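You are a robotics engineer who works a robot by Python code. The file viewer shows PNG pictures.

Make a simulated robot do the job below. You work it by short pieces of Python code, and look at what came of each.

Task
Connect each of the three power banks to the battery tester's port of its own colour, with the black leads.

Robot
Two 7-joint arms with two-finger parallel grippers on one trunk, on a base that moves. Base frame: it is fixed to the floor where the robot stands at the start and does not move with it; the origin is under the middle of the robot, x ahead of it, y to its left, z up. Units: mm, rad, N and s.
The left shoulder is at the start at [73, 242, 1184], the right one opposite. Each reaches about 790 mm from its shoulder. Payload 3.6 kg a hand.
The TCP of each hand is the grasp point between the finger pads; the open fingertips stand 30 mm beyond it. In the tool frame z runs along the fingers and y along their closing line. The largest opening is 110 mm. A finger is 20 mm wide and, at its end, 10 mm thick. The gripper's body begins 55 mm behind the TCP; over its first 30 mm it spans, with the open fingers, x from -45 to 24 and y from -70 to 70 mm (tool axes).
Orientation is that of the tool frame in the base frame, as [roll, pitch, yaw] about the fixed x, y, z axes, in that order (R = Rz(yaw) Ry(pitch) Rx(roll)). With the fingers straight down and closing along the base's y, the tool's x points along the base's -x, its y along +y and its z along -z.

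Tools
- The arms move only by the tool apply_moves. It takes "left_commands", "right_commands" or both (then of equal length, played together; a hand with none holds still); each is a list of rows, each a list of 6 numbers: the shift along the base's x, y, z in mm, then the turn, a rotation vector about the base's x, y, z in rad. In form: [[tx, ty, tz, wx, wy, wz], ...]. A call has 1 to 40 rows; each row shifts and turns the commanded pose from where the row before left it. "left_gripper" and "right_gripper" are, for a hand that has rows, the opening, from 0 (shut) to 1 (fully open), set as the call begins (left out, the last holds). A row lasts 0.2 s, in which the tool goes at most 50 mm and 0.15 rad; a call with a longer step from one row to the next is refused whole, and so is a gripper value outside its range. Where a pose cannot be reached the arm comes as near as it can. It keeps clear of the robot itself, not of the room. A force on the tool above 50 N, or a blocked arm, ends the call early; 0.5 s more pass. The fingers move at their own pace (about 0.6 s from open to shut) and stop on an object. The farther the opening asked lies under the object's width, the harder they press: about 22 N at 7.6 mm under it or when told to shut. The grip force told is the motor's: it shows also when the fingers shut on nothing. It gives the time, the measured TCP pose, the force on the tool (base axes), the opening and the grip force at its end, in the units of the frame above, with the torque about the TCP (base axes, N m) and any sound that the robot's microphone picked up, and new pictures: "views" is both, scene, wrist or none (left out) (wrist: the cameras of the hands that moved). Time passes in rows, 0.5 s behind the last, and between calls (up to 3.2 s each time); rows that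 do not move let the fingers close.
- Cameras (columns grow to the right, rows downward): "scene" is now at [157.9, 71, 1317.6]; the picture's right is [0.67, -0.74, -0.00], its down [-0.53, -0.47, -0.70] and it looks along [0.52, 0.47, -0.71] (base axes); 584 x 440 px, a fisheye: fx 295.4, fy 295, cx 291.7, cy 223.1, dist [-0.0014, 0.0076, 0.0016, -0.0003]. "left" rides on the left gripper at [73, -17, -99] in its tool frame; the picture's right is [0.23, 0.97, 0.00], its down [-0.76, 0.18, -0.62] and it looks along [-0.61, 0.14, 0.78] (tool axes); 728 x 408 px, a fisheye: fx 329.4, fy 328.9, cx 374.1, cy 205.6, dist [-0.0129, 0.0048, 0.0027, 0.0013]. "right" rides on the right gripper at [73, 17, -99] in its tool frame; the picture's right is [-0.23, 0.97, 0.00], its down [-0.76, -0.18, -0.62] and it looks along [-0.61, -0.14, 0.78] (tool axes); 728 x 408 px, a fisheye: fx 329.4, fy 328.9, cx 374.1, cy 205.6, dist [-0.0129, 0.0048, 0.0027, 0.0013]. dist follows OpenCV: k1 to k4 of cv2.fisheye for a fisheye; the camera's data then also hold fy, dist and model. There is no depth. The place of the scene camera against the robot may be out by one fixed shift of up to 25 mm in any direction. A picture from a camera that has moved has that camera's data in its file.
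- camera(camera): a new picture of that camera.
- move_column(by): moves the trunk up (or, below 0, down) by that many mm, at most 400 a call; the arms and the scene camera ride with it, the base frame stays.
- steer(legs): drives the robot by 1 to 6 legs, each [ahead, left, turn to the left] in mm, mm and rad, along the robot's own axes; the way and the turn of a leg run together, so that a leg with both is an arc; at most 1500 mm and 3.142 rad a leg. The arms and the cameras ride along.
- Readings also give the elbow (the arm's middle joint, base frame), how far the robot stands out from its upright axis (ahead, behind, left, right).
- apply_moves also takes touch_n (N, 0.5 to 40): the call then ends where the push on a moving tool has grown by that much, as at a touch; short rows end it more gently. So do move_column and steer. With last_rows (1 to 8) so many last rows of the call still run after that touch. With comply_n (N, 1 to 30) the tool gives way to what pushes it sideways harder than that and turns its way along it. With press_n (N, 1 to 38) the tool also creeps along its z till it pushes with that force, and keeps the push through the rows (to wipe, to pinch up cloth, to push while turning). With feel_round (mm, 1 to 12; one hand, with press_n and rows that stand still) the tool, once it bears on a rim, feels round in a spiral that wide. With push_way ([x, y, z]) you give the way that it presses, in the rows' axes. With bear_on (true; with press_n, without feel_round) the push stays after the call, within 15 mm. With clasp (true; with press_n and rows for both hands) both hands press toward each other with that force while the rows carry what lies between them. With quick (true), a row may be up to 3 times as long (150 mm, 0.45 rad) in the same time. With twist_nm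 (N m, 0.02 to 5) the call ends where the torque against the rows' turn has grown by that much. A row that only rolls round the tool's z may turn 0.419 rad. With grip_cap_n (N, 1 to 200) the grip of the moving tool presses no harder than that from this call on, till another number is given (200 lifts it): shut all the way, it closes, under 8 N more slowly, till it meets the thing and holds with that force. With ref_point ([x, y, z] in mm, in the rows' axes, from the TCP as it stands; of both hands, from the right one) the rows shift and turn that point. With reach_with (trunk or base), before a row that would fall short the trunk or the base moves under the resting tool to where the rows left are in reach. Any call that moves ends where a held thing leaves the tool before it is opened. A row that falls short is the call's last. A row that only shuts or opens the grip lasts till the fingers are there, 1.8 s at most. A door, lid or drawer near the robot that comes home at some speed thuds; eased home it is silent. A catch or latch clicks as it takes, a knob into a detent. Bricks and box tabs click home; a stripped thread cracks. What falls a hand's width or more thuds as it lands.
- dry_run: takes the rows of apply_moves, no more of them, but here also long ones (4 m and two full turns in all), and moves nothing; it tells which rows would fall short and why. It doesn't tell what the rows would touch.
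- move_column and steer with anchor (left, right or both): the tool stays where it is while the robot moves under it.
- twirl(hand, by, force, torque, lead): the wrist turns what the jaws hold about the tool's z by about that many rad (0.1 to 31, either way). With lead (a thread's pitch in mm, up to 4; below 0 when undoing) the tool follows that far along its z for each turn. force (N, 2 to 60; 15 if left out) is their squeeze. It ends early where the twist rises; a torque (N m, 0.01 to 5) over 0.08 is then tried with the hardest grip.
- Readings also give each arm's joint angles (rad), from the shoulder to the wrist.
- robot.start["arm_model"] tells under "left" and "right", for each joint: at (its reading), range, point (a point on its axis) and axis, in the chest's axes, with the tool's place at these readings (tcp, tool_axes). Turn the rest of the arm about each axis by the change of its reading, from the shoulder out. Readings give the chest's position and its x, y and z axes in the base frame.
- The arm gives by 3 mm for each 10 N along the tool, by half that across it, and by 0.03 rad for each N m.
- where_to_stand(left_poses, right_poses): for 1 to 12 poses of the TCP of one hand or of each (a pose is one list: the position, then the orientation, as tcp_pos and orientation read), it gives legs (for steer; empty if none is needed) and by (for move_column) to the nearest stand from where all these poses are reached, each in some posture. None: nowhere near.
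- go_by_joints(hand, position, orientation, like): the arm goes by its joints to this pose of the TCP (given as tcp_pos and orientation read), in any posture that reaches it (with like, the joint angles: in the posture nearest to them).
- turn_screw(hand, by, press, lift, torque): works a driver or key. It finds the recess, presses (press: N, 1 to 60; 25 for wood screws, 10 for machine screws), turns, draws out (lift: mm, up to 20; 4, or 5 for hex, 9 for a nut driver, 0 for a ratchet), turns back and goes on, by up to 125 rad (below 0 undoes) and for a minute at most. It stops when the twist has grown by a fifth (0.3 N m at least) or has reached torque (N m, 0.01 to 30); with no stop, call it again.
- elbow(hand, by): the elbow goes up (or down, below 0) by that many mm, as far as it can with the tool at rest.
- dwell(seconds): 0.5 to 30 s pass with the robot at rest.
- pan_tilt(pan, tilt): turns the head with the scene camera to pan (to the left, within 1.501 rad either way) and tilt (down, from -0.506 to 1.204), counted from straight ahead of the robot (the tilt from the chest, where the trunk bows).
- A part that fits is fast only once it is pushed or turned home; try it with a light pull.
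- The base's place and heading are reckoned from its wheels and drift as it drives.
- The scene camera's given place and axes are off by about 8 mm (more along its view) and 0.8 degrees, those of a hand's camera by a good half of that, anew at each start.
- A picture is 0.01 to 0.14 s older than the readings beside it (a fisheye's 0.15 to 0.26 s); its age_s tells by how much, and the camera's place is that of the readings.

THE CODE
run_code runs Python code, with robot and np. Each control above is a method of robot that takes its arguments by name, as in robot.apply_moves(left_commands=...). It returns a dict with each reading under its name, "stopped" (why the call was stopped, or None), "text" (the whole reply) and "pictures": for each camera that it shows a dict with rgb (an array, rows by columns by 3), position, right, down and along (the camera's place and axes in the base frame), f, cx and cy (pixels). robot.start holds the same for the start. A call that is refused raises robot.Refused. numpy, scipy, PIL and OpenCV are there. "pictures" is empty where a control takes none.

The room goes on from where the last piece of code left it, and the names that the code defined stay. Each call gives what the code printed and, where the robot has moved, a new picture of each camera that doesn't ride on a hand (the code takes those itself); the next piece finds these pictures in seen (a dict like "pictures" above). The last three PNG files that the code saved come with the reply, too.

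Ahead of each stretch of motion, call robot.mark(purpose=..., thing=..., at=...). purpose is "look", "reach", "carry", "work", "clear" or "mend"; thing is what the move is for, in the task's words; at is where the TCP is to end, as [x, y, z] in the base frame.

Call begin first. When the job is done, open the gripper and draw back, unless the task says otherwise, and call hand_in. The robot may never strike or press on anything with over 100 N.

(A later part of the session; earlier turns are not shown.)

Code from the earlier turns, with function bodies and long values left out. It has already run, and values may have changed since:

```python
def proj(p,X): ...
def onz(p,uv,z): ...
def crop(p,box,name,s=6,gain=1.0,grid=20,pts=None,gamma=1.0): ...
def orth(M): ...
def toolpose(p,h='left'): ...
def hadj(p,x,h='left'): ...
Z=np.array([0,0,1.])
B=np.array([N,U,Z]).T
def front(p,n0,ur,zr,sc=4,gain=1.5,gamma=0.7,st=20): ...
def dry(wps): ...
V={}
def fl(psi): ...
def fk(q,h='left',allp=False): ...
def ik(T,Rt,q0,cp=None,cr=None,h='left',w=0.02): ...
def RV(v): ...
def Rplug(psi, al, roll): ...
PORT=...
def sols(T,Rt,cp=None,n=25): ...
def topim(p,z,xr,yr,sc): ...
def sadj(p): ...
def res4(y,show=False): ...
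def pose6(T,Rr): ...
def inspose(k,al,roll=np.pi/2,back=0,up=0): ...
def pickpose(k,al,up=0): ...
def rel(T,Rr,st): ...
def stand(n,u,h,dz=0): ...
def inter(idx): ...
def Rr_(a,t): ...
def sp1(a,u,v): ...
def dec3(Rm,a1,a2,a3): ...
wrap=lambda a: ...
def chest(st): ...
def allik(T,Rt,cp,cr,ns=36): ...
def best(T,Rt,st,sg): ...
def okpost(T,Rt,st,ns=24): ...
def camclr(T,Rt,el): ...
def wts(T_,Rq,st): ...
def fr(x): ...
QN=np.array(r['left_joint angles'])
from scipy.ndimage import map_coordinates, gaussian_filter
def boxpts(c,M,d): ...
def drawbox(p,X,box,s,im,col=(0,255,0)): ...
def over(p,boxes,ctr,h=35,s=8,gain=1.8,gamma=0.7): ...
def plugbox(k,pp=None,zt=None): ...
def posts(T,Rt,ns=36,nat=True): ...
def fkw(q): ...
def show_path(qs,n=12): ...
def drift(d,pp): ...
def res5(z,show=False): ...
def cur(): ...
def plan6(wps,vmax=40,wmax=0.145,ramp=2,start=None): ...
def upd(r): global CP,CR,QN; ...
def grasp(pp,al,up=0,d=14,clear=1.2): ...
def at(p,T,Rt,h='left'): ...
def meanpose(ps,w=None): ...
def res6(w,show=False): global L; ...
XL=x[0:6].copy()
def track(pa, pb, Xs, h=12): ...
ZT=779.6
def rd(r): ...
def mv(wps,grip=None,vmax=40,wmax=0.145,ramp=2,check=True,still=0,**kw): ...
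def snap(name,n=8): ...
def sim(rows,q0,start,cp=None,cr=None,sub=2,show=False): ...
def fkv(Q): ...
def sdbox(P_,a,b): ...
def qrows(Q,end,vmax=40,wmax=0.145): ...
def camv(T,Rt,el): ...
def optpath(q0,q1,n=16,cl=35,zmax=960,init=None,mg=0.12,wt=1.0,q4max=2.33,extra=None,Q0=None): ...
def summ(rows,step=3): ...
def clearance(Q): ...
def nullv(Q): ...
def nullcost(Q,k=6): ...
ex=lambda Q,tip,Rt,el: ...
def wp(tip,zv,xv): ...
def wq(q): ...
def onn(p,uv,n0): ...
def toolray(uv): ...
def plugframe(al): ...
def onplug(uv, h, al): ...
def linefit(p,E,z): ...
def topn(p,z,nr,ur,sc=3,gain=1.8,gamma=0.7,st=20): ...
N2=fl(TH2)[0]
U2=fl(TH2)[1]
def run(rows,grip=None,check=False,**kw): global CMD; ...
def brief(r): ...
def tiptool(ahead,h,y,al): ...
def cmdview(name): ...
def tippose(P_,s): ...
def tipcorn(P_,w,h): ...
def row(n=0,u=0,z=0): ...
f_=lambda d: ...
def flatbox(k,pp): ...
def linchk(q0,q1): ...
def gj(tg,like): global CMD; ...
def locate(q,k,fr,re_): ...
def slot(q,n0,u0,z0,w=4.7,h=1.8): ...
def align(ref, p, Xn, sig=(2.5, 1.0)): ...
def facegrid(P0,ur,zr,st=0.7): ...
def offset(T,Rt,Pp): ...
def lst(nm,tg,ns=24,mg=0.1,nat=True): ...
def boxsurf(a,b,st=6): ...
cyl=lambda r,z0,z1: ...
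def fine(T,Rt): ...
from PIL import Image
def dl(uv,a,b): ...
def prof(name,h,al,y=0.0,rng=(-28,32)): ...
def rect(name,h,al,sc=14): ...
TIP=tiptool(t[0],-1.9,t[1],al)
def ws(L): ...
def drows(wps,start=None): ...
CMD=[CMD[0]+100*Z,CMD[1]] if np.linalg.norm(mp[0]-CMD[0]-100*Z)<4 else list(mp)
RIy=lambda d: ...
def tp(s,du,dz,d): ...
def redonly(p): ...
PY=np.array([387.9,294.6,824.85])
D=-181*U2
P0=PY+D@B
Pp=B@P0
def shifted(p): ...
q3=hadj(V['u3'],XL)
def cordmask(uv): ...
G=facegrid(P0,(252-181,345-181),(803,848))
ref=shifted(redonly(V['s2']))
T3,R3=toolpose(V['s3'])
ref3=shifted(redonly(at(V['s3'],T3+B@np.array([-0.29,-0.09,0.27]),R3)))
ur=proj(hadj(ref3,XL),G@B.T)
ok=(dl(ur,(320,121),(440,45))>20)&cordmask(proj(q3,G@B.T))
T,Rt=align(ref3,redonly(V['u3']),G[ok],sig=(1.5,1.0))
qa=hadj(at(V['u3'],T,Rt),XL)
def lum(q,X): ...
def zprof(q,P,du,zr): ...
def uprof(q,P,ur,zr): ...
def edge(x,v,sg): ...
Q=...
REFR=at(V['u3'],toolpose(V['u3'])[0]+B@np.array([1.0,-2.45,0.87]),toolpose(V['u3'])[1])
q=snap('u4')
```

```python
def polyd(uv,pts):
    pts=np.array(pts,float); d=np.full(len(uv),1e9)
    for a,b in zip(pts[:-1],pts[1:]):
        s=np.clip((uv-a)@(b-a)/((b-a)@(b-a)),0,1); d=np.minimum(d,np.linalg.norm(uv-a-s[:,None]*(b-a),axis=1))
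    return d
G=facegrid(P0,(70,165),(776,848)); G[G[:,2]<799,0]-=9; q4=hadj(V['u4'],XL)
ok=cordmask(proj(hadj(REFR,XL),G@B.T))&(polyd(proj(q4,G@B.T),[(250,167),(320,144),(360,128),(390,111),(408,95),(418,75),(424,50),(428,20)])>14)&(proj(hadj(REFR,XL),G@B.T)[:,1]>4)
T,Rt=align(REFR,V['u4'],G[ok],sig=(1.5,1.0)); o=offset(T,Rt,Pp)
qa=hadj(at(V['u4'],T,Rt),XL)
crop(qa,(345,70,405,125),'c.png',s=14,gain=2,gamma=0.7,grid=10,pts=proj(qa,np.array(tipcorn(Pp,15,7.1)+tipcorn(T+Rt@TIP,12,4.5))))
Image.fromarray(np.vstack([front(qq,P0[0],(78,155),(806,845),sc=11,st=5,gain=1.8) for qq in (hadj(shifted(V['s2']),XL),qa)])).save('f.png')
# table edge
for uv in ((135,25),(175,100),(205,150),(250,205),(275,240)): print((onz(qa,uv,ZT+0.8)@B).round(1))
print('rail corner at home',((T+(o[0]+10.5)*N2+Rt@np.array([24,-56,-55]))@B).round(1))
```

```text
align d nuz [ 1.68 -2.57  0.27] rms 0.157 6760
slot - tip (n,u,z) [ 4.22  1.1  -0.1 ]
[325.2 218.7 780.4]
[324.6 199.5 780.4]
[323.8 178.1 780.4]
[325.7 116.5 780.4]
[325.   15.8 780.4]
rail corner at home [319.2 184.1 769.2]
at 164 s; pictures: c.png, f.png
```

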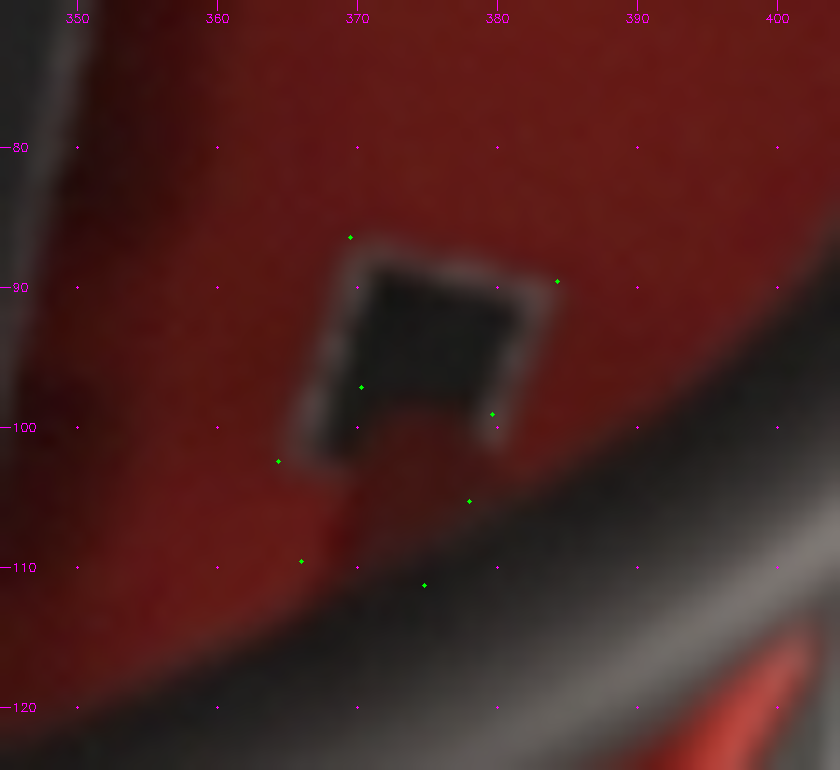

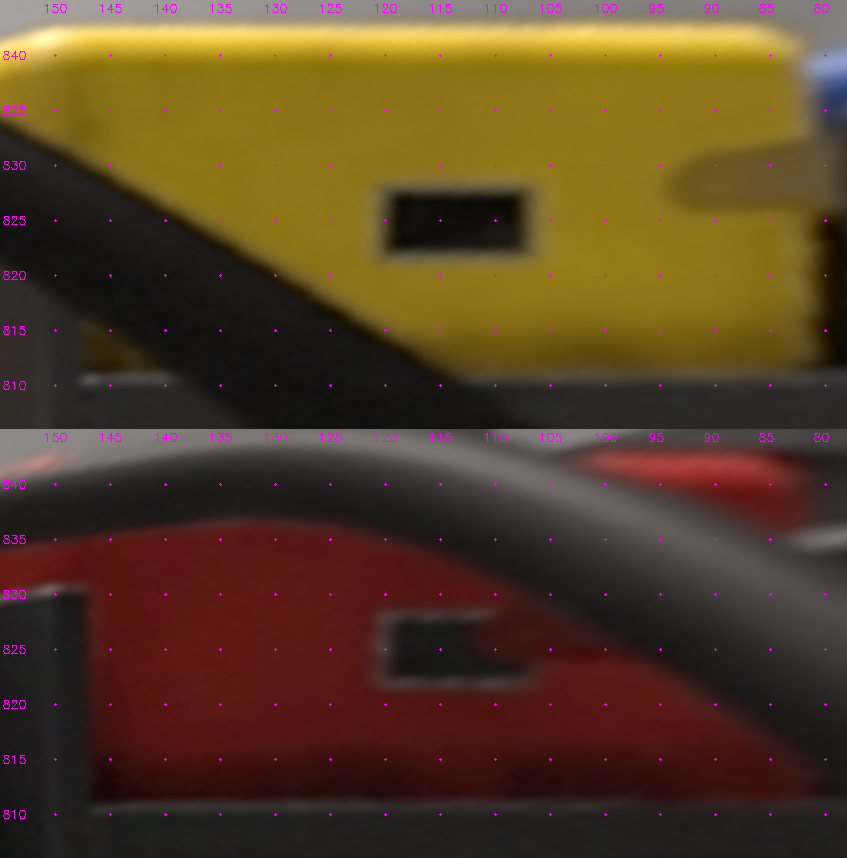

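```python
robot.mark(purpose='work',thing="wide plug into the red power bank",at=list(map(float,CMD[0]+14*N2)))
r=run([row(2,0.1,-0.1),row(1.5)]+[row(1)]*9,touch_n=6)
print([l for l in r['text'].split('\n') if 'heard' in l or 'sound' in l])
q=snap('u5')
crop(q,(320,30,440,170),'c.png',s=7,gain=1.8,gamma=0.7,grid=10)
```

```text
{'stopped': "stopped in row 11 (left hand): the force on the tool changed by as much as was asked; the commanded pose now lies on the row's line, as far along as the tool got", 'time': 167.2, 'contact_force': [-0.6, -1.0, 0.4], 'moment': [0.0, -0.02, -0.02], 'width': 8.0, 'joint angles': [-0.138, 0.452, -1.417, 1.489, -1.168, -1.864, 1.145], 'elbow': [189.8, 508.8, 999.1]}
rows 11 CMD nuz [341.83 135.48 823.96] meas-cmd [-0.6  -1.88  2.12] [ 0.35 -0.69  1.64] mrad [-2.64 -3.16 -3.12] F nuz [-0.85 -0.8   0.4 ]
[]
at 167 s; pictures: scene, c.png
```

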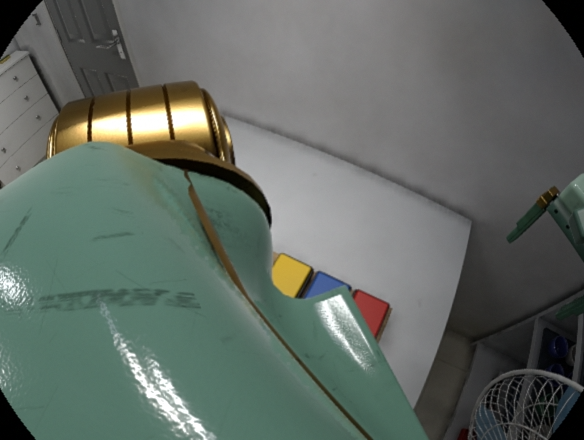

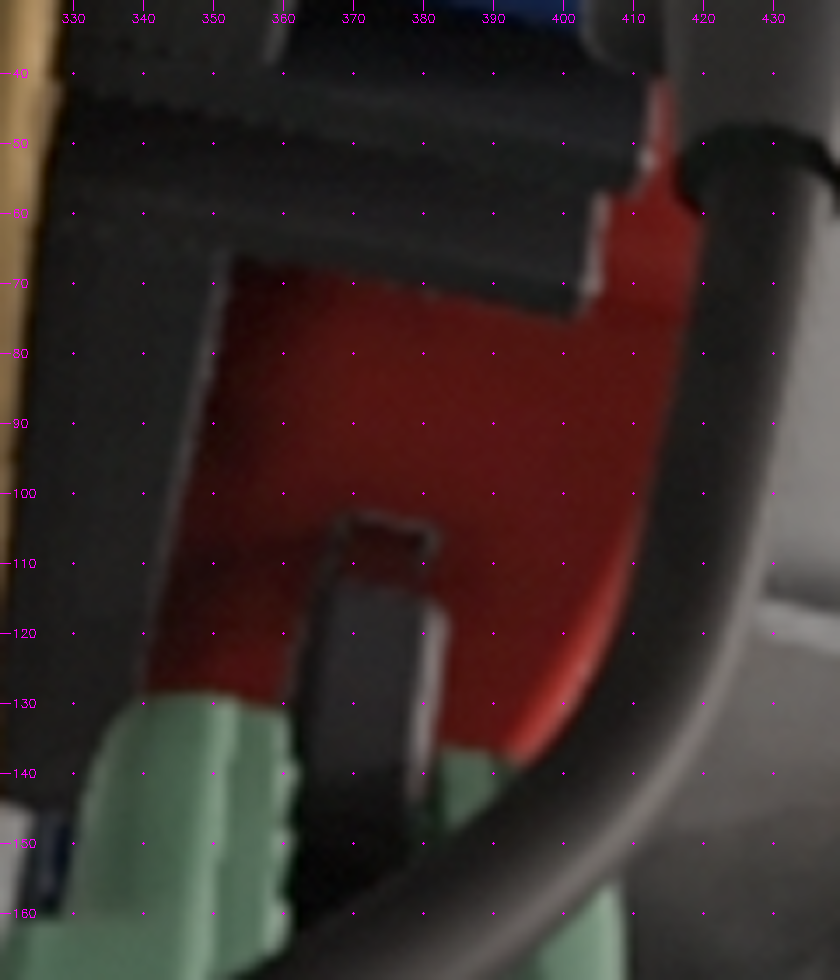

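```python
r=run([row(1.5,-.2),row(1.5,-.2)]+[row(1.5)]*6,touch_n=20)
print([l for l in r['text'].split('\n') if 'heard' in l or 'sound' in l])
q=snap('u6')
crop(q,(0,0,728,408),'l.png',s=2,gain=1.5,gamma=0.7,grid=0)
crop(q,(320,30,440,170),'c.png',s=7,gain=1.8,gamma=0.7,grid=10)
```

```text
{'stopped': None, 'time': 169.1, 'contact_force': [-10.2, -2.8, -1.7], 'moment': [0.01, 0.08, -0.17], 'width': 8.0, 'joint angles': [-0.127, 0.473, -1.417, 1.508, -1.164, -1.843, 1.138], 'elbow': [195.0, 512.0, 1001.0]}
{'heard': 'snap'}
rows 8 CMD nuz [353.83 135.2  823.96] meas-cmd [-4.76 -1.31  3.35] [-6.05 -0.46  2.34] mrad [  0.62   3.8  -12.56] F nuz [-10.58   0.13  -1.7 ]
['heard: snap']
at 169 s; pictures: scene, l.png, c.png
```

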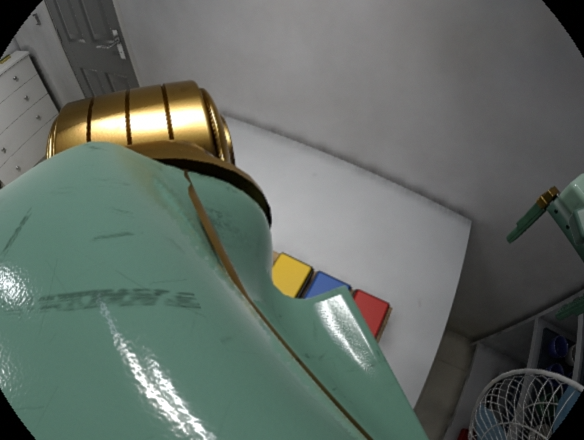

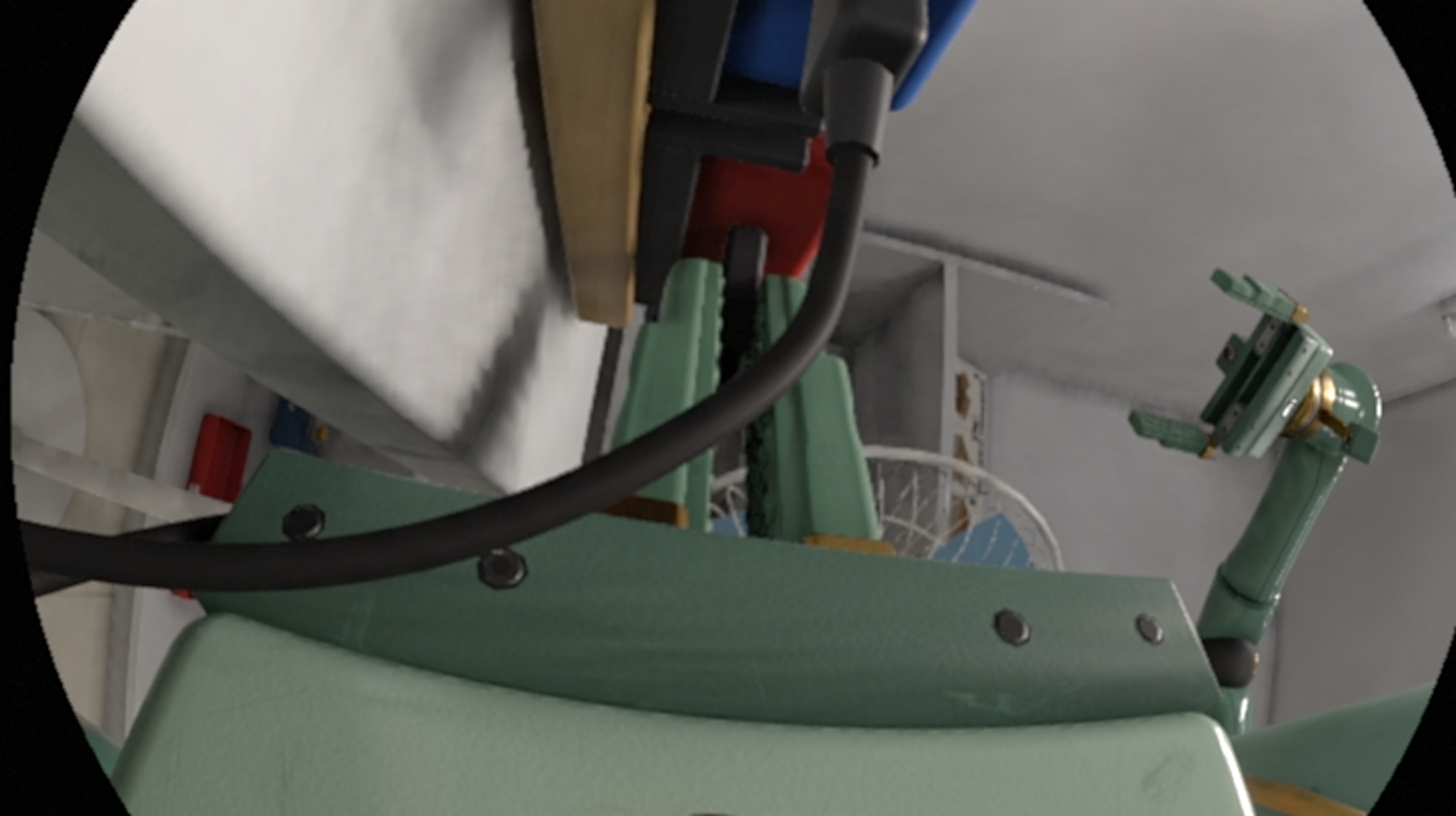

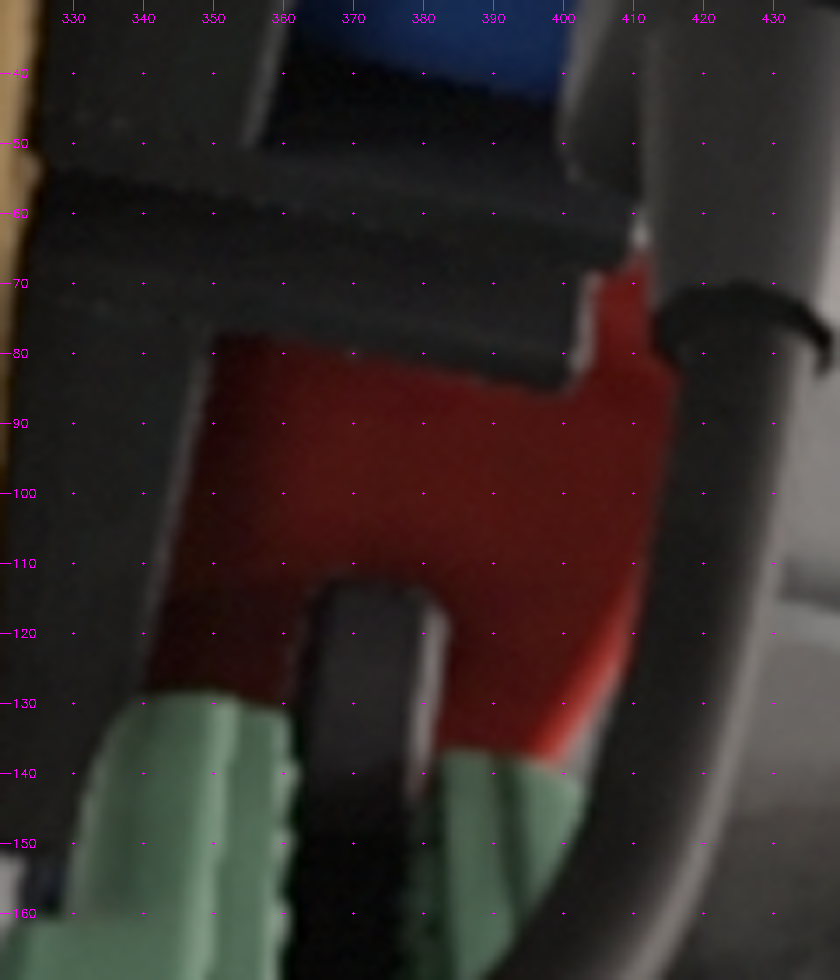

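```python
r=run([row(-5,.3),row(-3,.2),row(-1,.1),row(),row()])
print([l for l in r['text'].split('\n') if 'heard' in l or 'sound' in l])
q=snap('u7')
crop(q,(320,30,440,170),'c.png',s=7,gain=1.8,gamma=0.7,grid=10)
```

```text
{'stopped': None, 'time': 170.1, 'contact_force': [3.3, 1.6, 1.1], 'moment': [-0.01, -0.06, 0.07], 'width': 8.0, 'joint angles': [-0.134, 0.457, -1.408, 1.492, -1.168, -1.857, 1.143], 'elbow': [190.1, 509.3, 1002.9]}
{'left_mean force': [2.76, 1.02, 0.94]}
rows 5 CMD nuz [344.83 135.71 823.96] meas-cmd [ 0.61 -2.22  1.85] [ 3.16 -1.34  0.24] mrad [-1.39 -5.77  0.1 ] F nuz [2.93 0.22 0.94]
[]
at 170 s; pictures: scene, c.png
```

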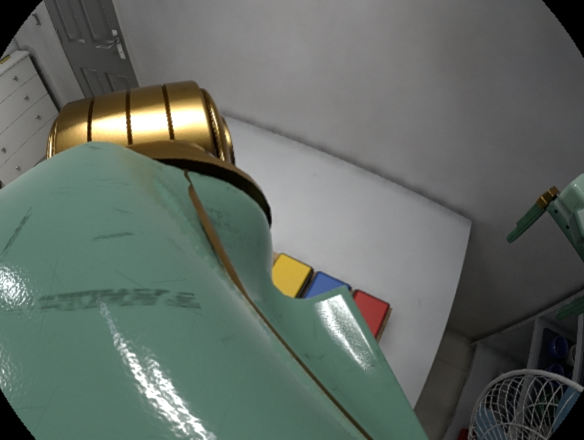

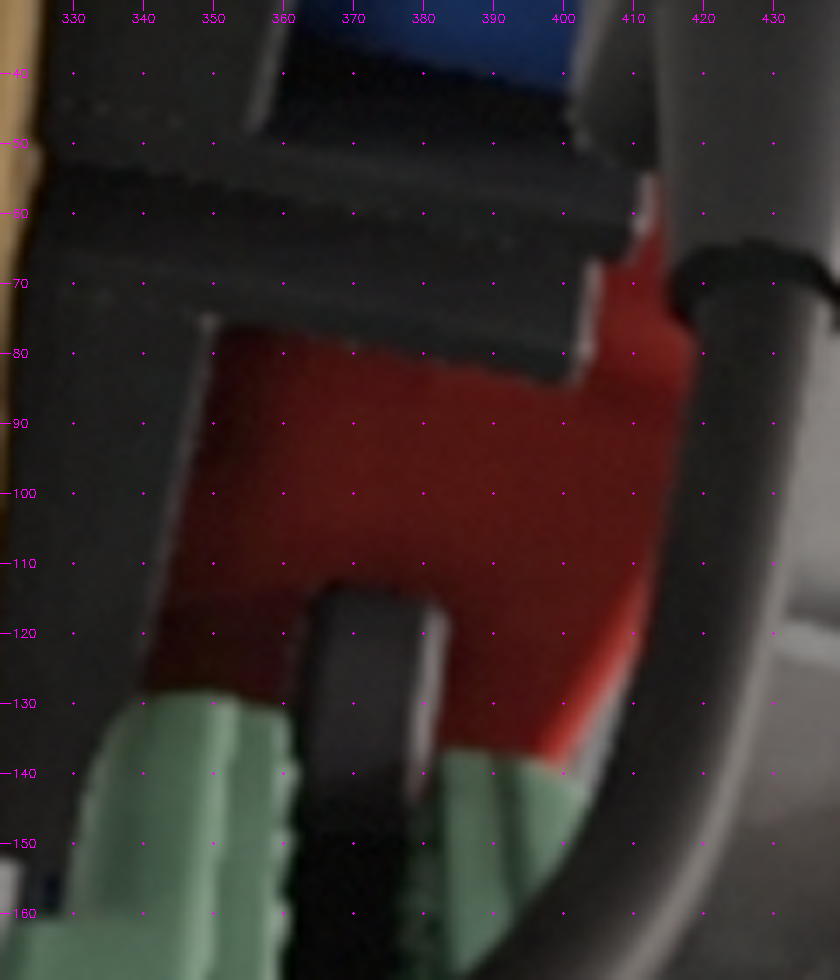

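```python
fin=wp((300,470,965),(.62,-.72,-.3),(.72,.38,.58))
robot.mark(purpose='clear',thing="wide plug in the red power bank",at=list(map(float,fin[0])))
r=run([row(1.5,0,0.3)],grip=25)
p=robot.camera(camera='left')['pictures']['left']; crop(p,(0,0,728,408),'l.png',s=2,gain=1.5,gamma=0.7,grid=0)
T0,R0=CMD
X6=np.array(list(PORT.values()))@B.T
for fin in (wp((300,470,965),(.62,-.72,-.3),(.72,.38,.58)),wp((315,470,950),(.72,-.64,-.27),(.62,.42,.66)),wp((320,480,960),(.75,-.6,-.27),(.6,.45,.66))):
    W=[(T0-27*N2+22*U2+3*Z,R0),wp((342,165,885),(.76,-.65,0),(.65,.76,0)),wp((322,310,925),(.71,-.69,-.1),(.69,.66,.3)),fin]
    rows=plan6(W,start=tuple(CMD)); print(len(rows),proj(hadj(at(p,*fin),XL),X6).round().tolist()); summ(rows,20)
```

```text
{'stopped': None, 'time': 171.0, 'contact_force': [0.3, 1.0, 0.5], 'moment': [0.0, 0.01, -0.01], 'width': 24.8, 'joint angles': [-0.134, 0.457, -1.408, 1.494, -1.168, -1.855, 1.141], 'elbow': [190.1, 509.3, 1002.9]}
rows 1 CMD nuz [346.33 135.72 824.26] meas-cmd [-1.1  -2.37  1.82] [ 1.41 -1.5   0.24] mrad [-1.66 -3.68  0.17] F nuz [0.56 0.88 0.5 ]
13 [[392.0, 132.0], [364.0, 125.0], [326.0, 115.0], [265.0, 102.0], [221.0, 93.0], [167.0, 84.0]]
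Traceback (most recent call last):
  File "code141", line 9, in <module>
    rows=plan6(W,start=tuple(CMD)); print(len(rows),proj(hadj(at(p,*fin),XL),X6).round().tolist()); summ(rows,20)
                                                                                                    ~~~~^^^^^^^^^
  File "code43", line 17, in summ
    o=sim(rows,QN,CMD); Q=np.array([v[0] for v in o]); env,body,T,Rt,el=clearance(Q); cc=camv(T,Rt,el)
                                                                        ~~~~~~~~~^^^
  File "code44", line 2, in clearance
    T,Rt,el=fkv(Q); W=T-190*Rt[:,:,2]
                            ~~^^^^^^^
IndexError: too many indices for array: array is 2-dimensional, but 3 were indexed
at 171 s; pictures: scene, l.png
```

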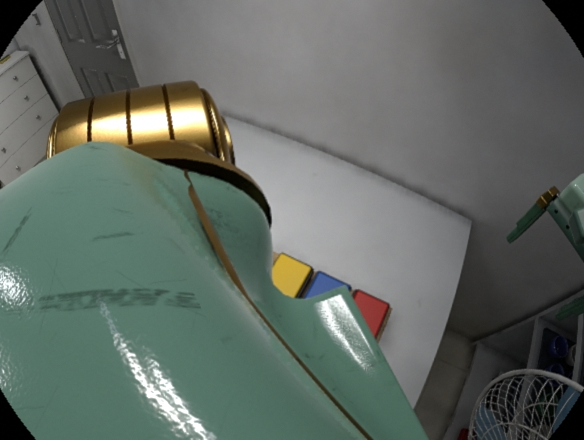

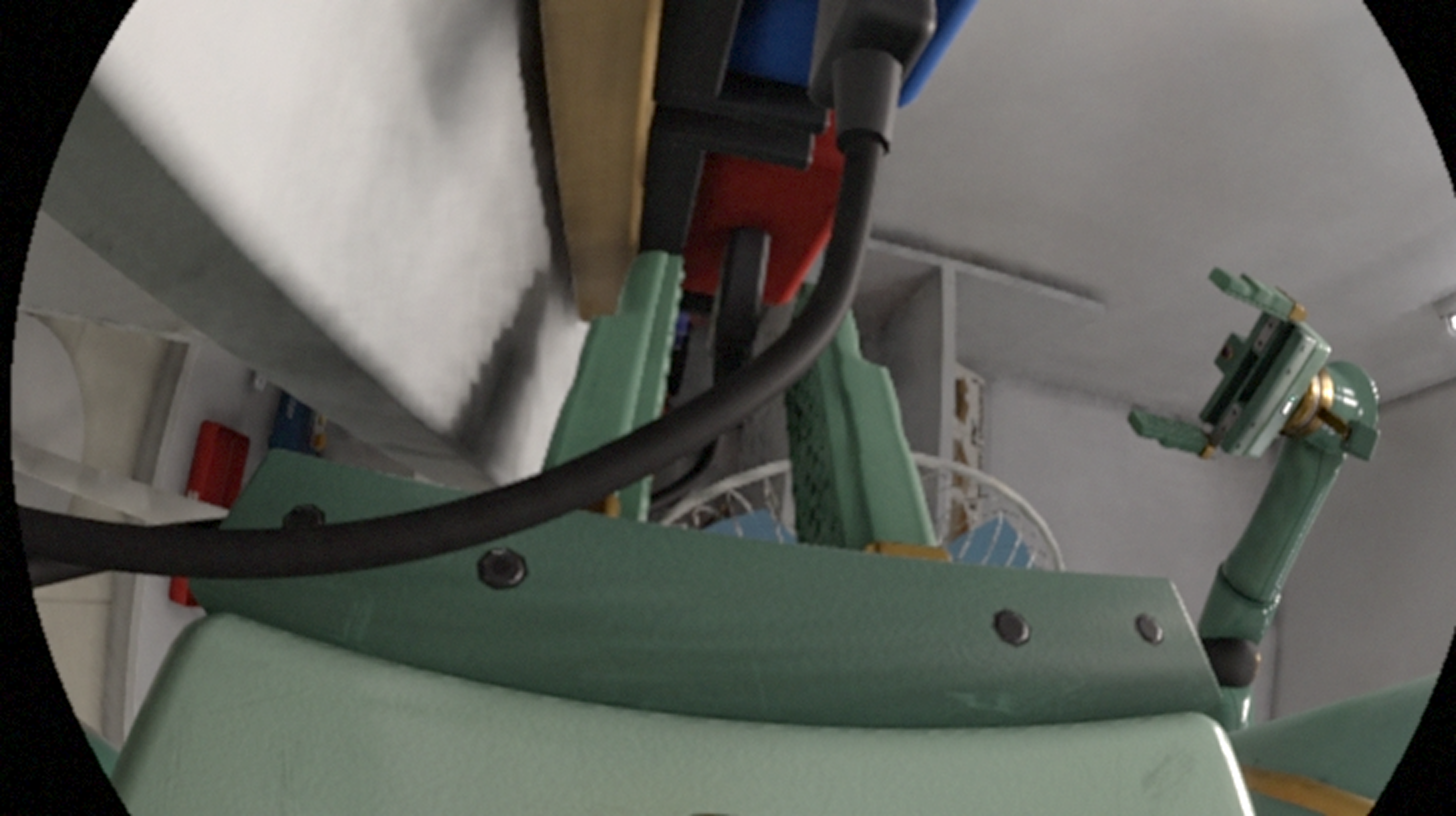

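```python
TA=orth(np.array(robot.start['arm_model']['left']['tool_axes']).T)
print((fkv(QN[None])[0][0]-CMD[0]).round(1))
for fin in (wp((300,470,975),(.60,-.71,-.37),(.76,.36,.54)),wp((300,455,975),(.58,-.72,-.38),(.78,.36,.51))):
    W=[(T0-27*N2+22*U2+3*Z,R0),wp((342,165,885),(.76,-.65,0),(.65,.76,0)),wp((322,310,930),(.7,-.7,-.14),(.7,.65,.28)),fin]
    rows=plan6(W,start=tuple(CMD)); print(len(rows),proj(hadj(at(p,*fin),XL),X6).round().tolist()); summ(rows,3)
```

```text
[-0.3 -1.6  1.1]
13 [[398.0, 126.0], [369.0, 118.0], [329.0, 107.0], [267.0, 93.0], [224.0, 84.0], [171.0, 75.0]]
1 [-0.16  0.46 -1.41  1.49 -1.18 -1.87  1.16] tip [360. 125. 825.] el [ 317.  440. 1002.] z [ 0.8  -0.59 -0.  ] x [0.59 0.8  0.  ] env -15 1 cam 102
4 [-0.24  0.7  -1.51  1.83 -1.24 -1.92  1.04] tip [341. 178. 894.] el [ 348.  503. 1043.] z [ 0.75 -0.66 -0.01] x [0.66 0.75 0.02] env 46 1 cam 95
7 [-0.42  0.98 -1.56  1.95 -1.26 -2.06  0.99] tip [325. 287. 924.] el [ 372.  564. 1113.] z [ 0.71 -0.69 -0.11] x [0.7  0.68 0.24] env 80 1 cam 84
10 [-0.64  1.21 -1.6   1.93 -1.21 -2.25  1.05] tip [310. 396. 955.] el [ 397.  593. 1184.] z [ 0.65 -0.72 -0.26] x [0.74 0.52 0.43] env 94 1 cam 72
13 [-0.81  1.3  -1.6   1.84 -1.1  -2.43  1.12] tip [300. 470. 975.] el [ 407.  599. 1217.] z [ 0.6  -0.71 -0.37] x [0.76 0.36 0.54] env 116 1 cam 63
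max ik err 0.0 min arm clearance 11.0 | every row is in reach
13 [[391.0, 120.0], [362.0, 110.0], [320.0, 99.0], [254.0, 84.0], [208.0, 74.0], [153.0, 64.0]]
1 [-0.16  0.46 -1.41  1.49 -1.18 -1.87  1.16] tip [360. 125. 825.] el [ 318.  440. 1002.] z [ 0.8  -0.59 -0.  ] x [0.59 0.8  0.  ] env -15 1 cam 102
4 [-0.23  0.69 -1.5   1.82 -1.24 -1.92  1.04] tip [341. 175. 892.] el [ 346.  500. 1041.] z [ 0.75 -0.66 -0.  ] x [0.66 0.75 0.02] env 44 1 cam 95
7 [-0.41  0.96 -1.56  1.95 -1.26 -2.05  0.99] tip [326. 280. 922.] el [ 370.  561. 1109.] z [ 0.71 -0.69 -0.1 ] x [0.69 0.68 0.22] env 78 1 cam 84
10 [-0.61  1.2  -1.61  1.95 -1.23 -2.22  1.02] tip [311. 385. 953.] el [ 398.  591. 1180.] z [ 0.65 -0.72 -0.25] x [0.75 0.52 0.41] env 92 1 cam 73
13 [-0.76  1.32 -1.64  1.89 -1.16 -2.35  1.06] tip [300. 455. 975.] el [ 414.  597. 1217.] z [ 0.58 -0.72 -0.38] x [0.78 0.36 0.51] env 115 1 cam 65
max ik err 0.0 min arm clearance 11.0 | every row is in reach
at 171 s; pictures: scene
```

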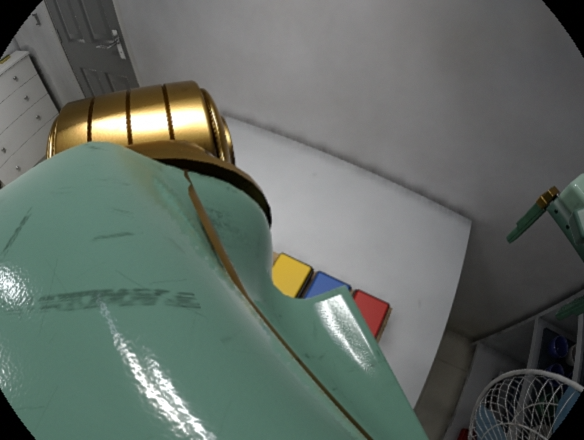

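```python
robot.mark(purpose='clear',thing="power banks, battery tester and leads",at=list(map(float,fin[0])))
r=mv([(T0-27*N2+22*U2+3*Z,R0),wp((342,158,880),(.76,-.65,0),(.65,.76,0)),wp((333,225,928),(.72,-.69,-.08),(.69,.7,.16))],vmax=26)
print([l for l in r['text'].split('\n') if 'heard' in l or 'sound' in l])
q=snap('v1',3); crop(q,(0,0,728,408),'l0.png',s=2,gain=1.5,gamma=0.7,grid=0)
if np.linalg.norm(r['left_contact_force'])<2.2 and not r['stopped']:
    r=mv([fin],grip=110)
    print([l for l in r['text'].split('\n') if 'heard' in l or 'sound' in l])
    q=snap('v2'); crop(q,(0,0,728,408),'l.png',s=2,gain=1.5,gamma=0.7,grid=0); crop(q,(100,10,440,190),'c.png',s=4,gain=1.5,gamma=0.7,grid=0)
```

```text
{'stopped': None, 'time': 173.2, 'contact_force': [0.3, -0.3, 0.4], 'moment': [-0.03, -0.02, -0.02], 'width': 24.8, 'joint angles': [-0.307, 0.885, -1.581, 2.021, -1.264, -1.948, 0.876], 'elbow': [205.5, 621.9, 1082.6]}
rows 9 CMD nuz [311.41 245.69 930.4 ] meas-cmd [-0.66 -1.07  2.12] [-0.81 -1.41  1.1 ] mrad [-4.08  0.56 -4.51] F nuz [ 0.21 -0.37  0.4 ]
[]
{'stopped': None, 'time': 175.5, 'contact_force': [0.7, 0.4, 0.5], 'moment': [-0.03, -0.01, 0.03], 'width': 109.6, 'joint angles': [-0.77, 1.312, -1.632, 1.894, -1.169, -2.347, 1.054], 'elbow': [234.3, 689.6, 1217.8]}
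rows 8 CMD nuz [282.59 476.61 986.4 ] meas-cmd [-0.67 -2.76  1.07] [-0.81 -0.02 -0.1 ] mrad [-4.11 -3.83 -6.23] F nuz [0.78 0.19 0.5 ]
[]
at 176 s; pictures: scene, l0.png, l.png, c.png
```

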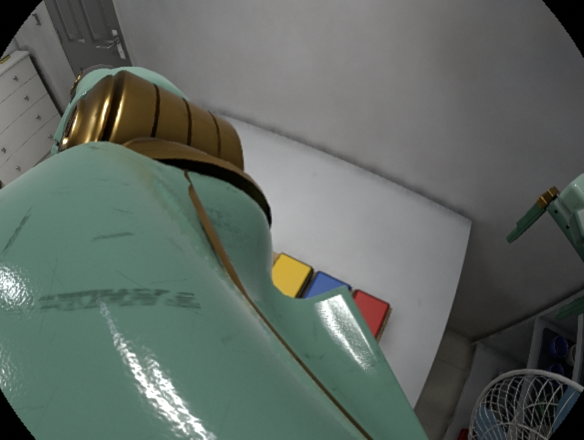

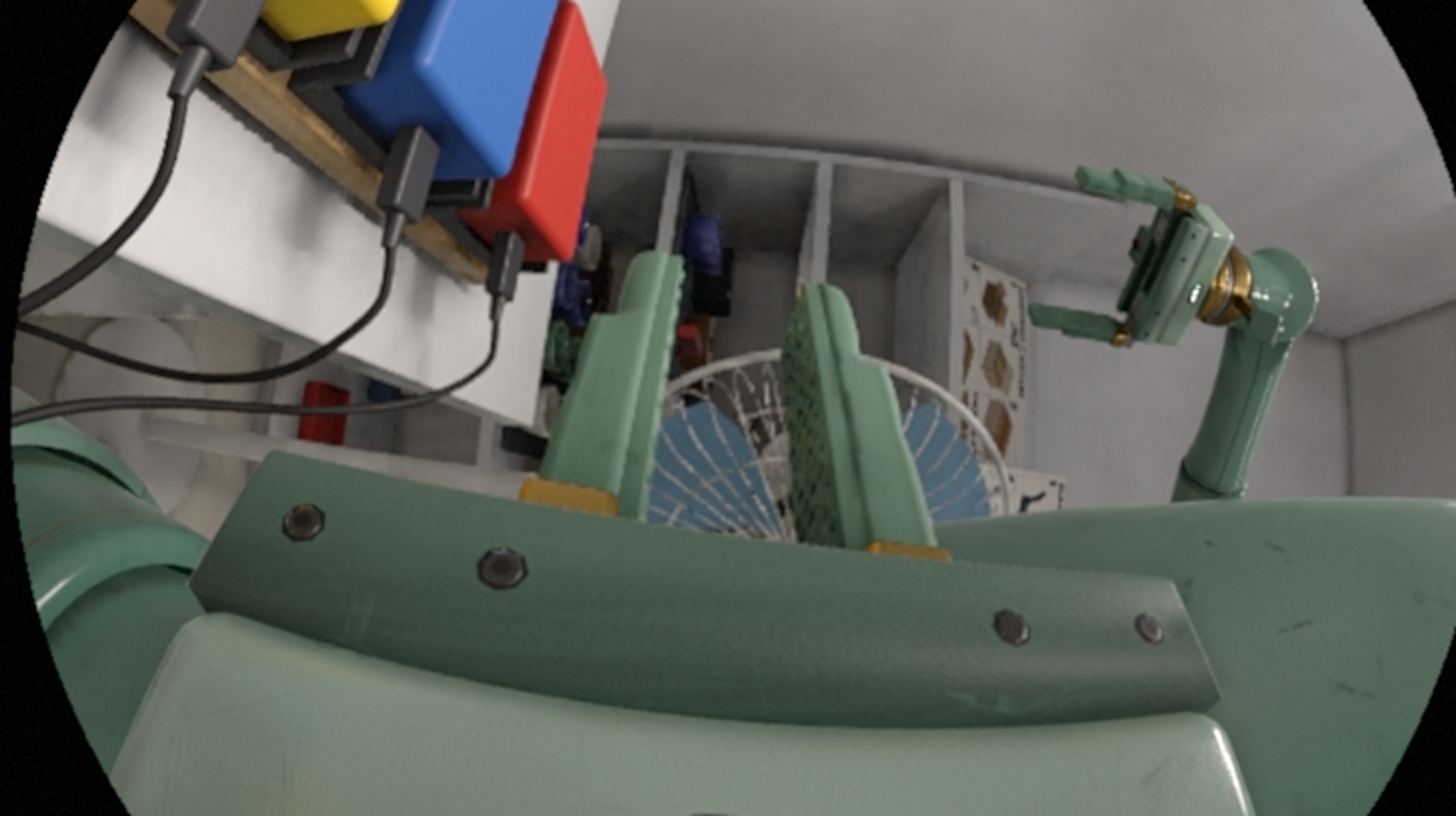

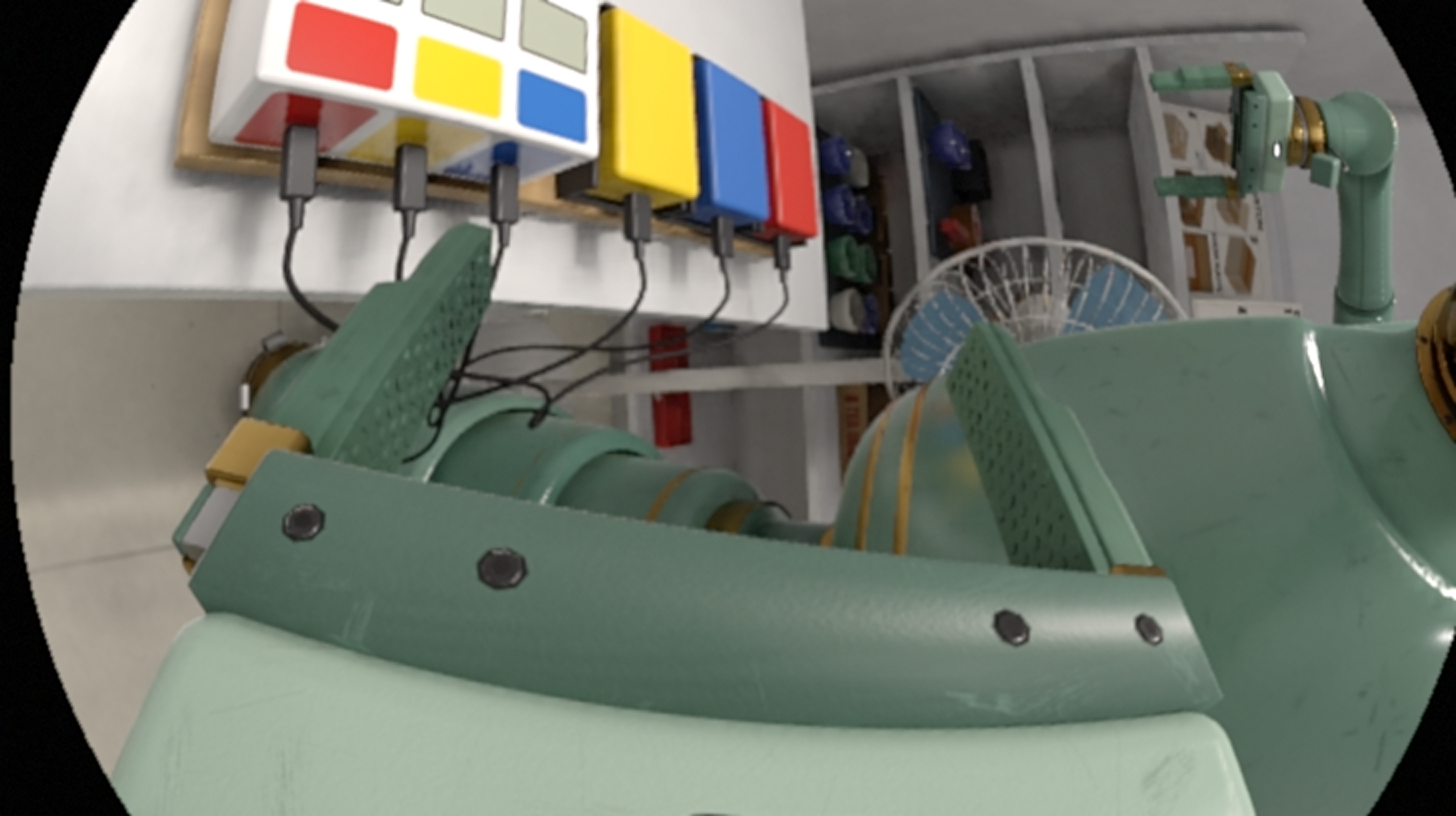

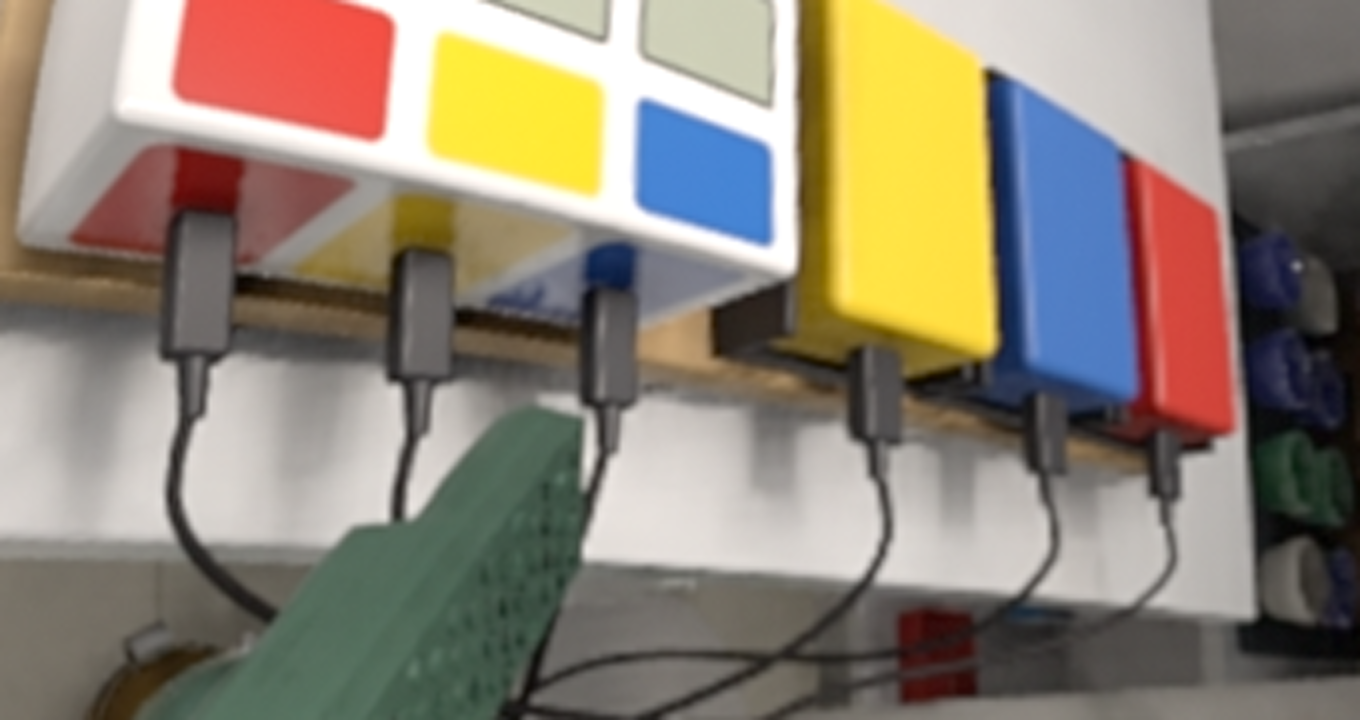

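Request:
hand_in()

```text
Handed in.
```

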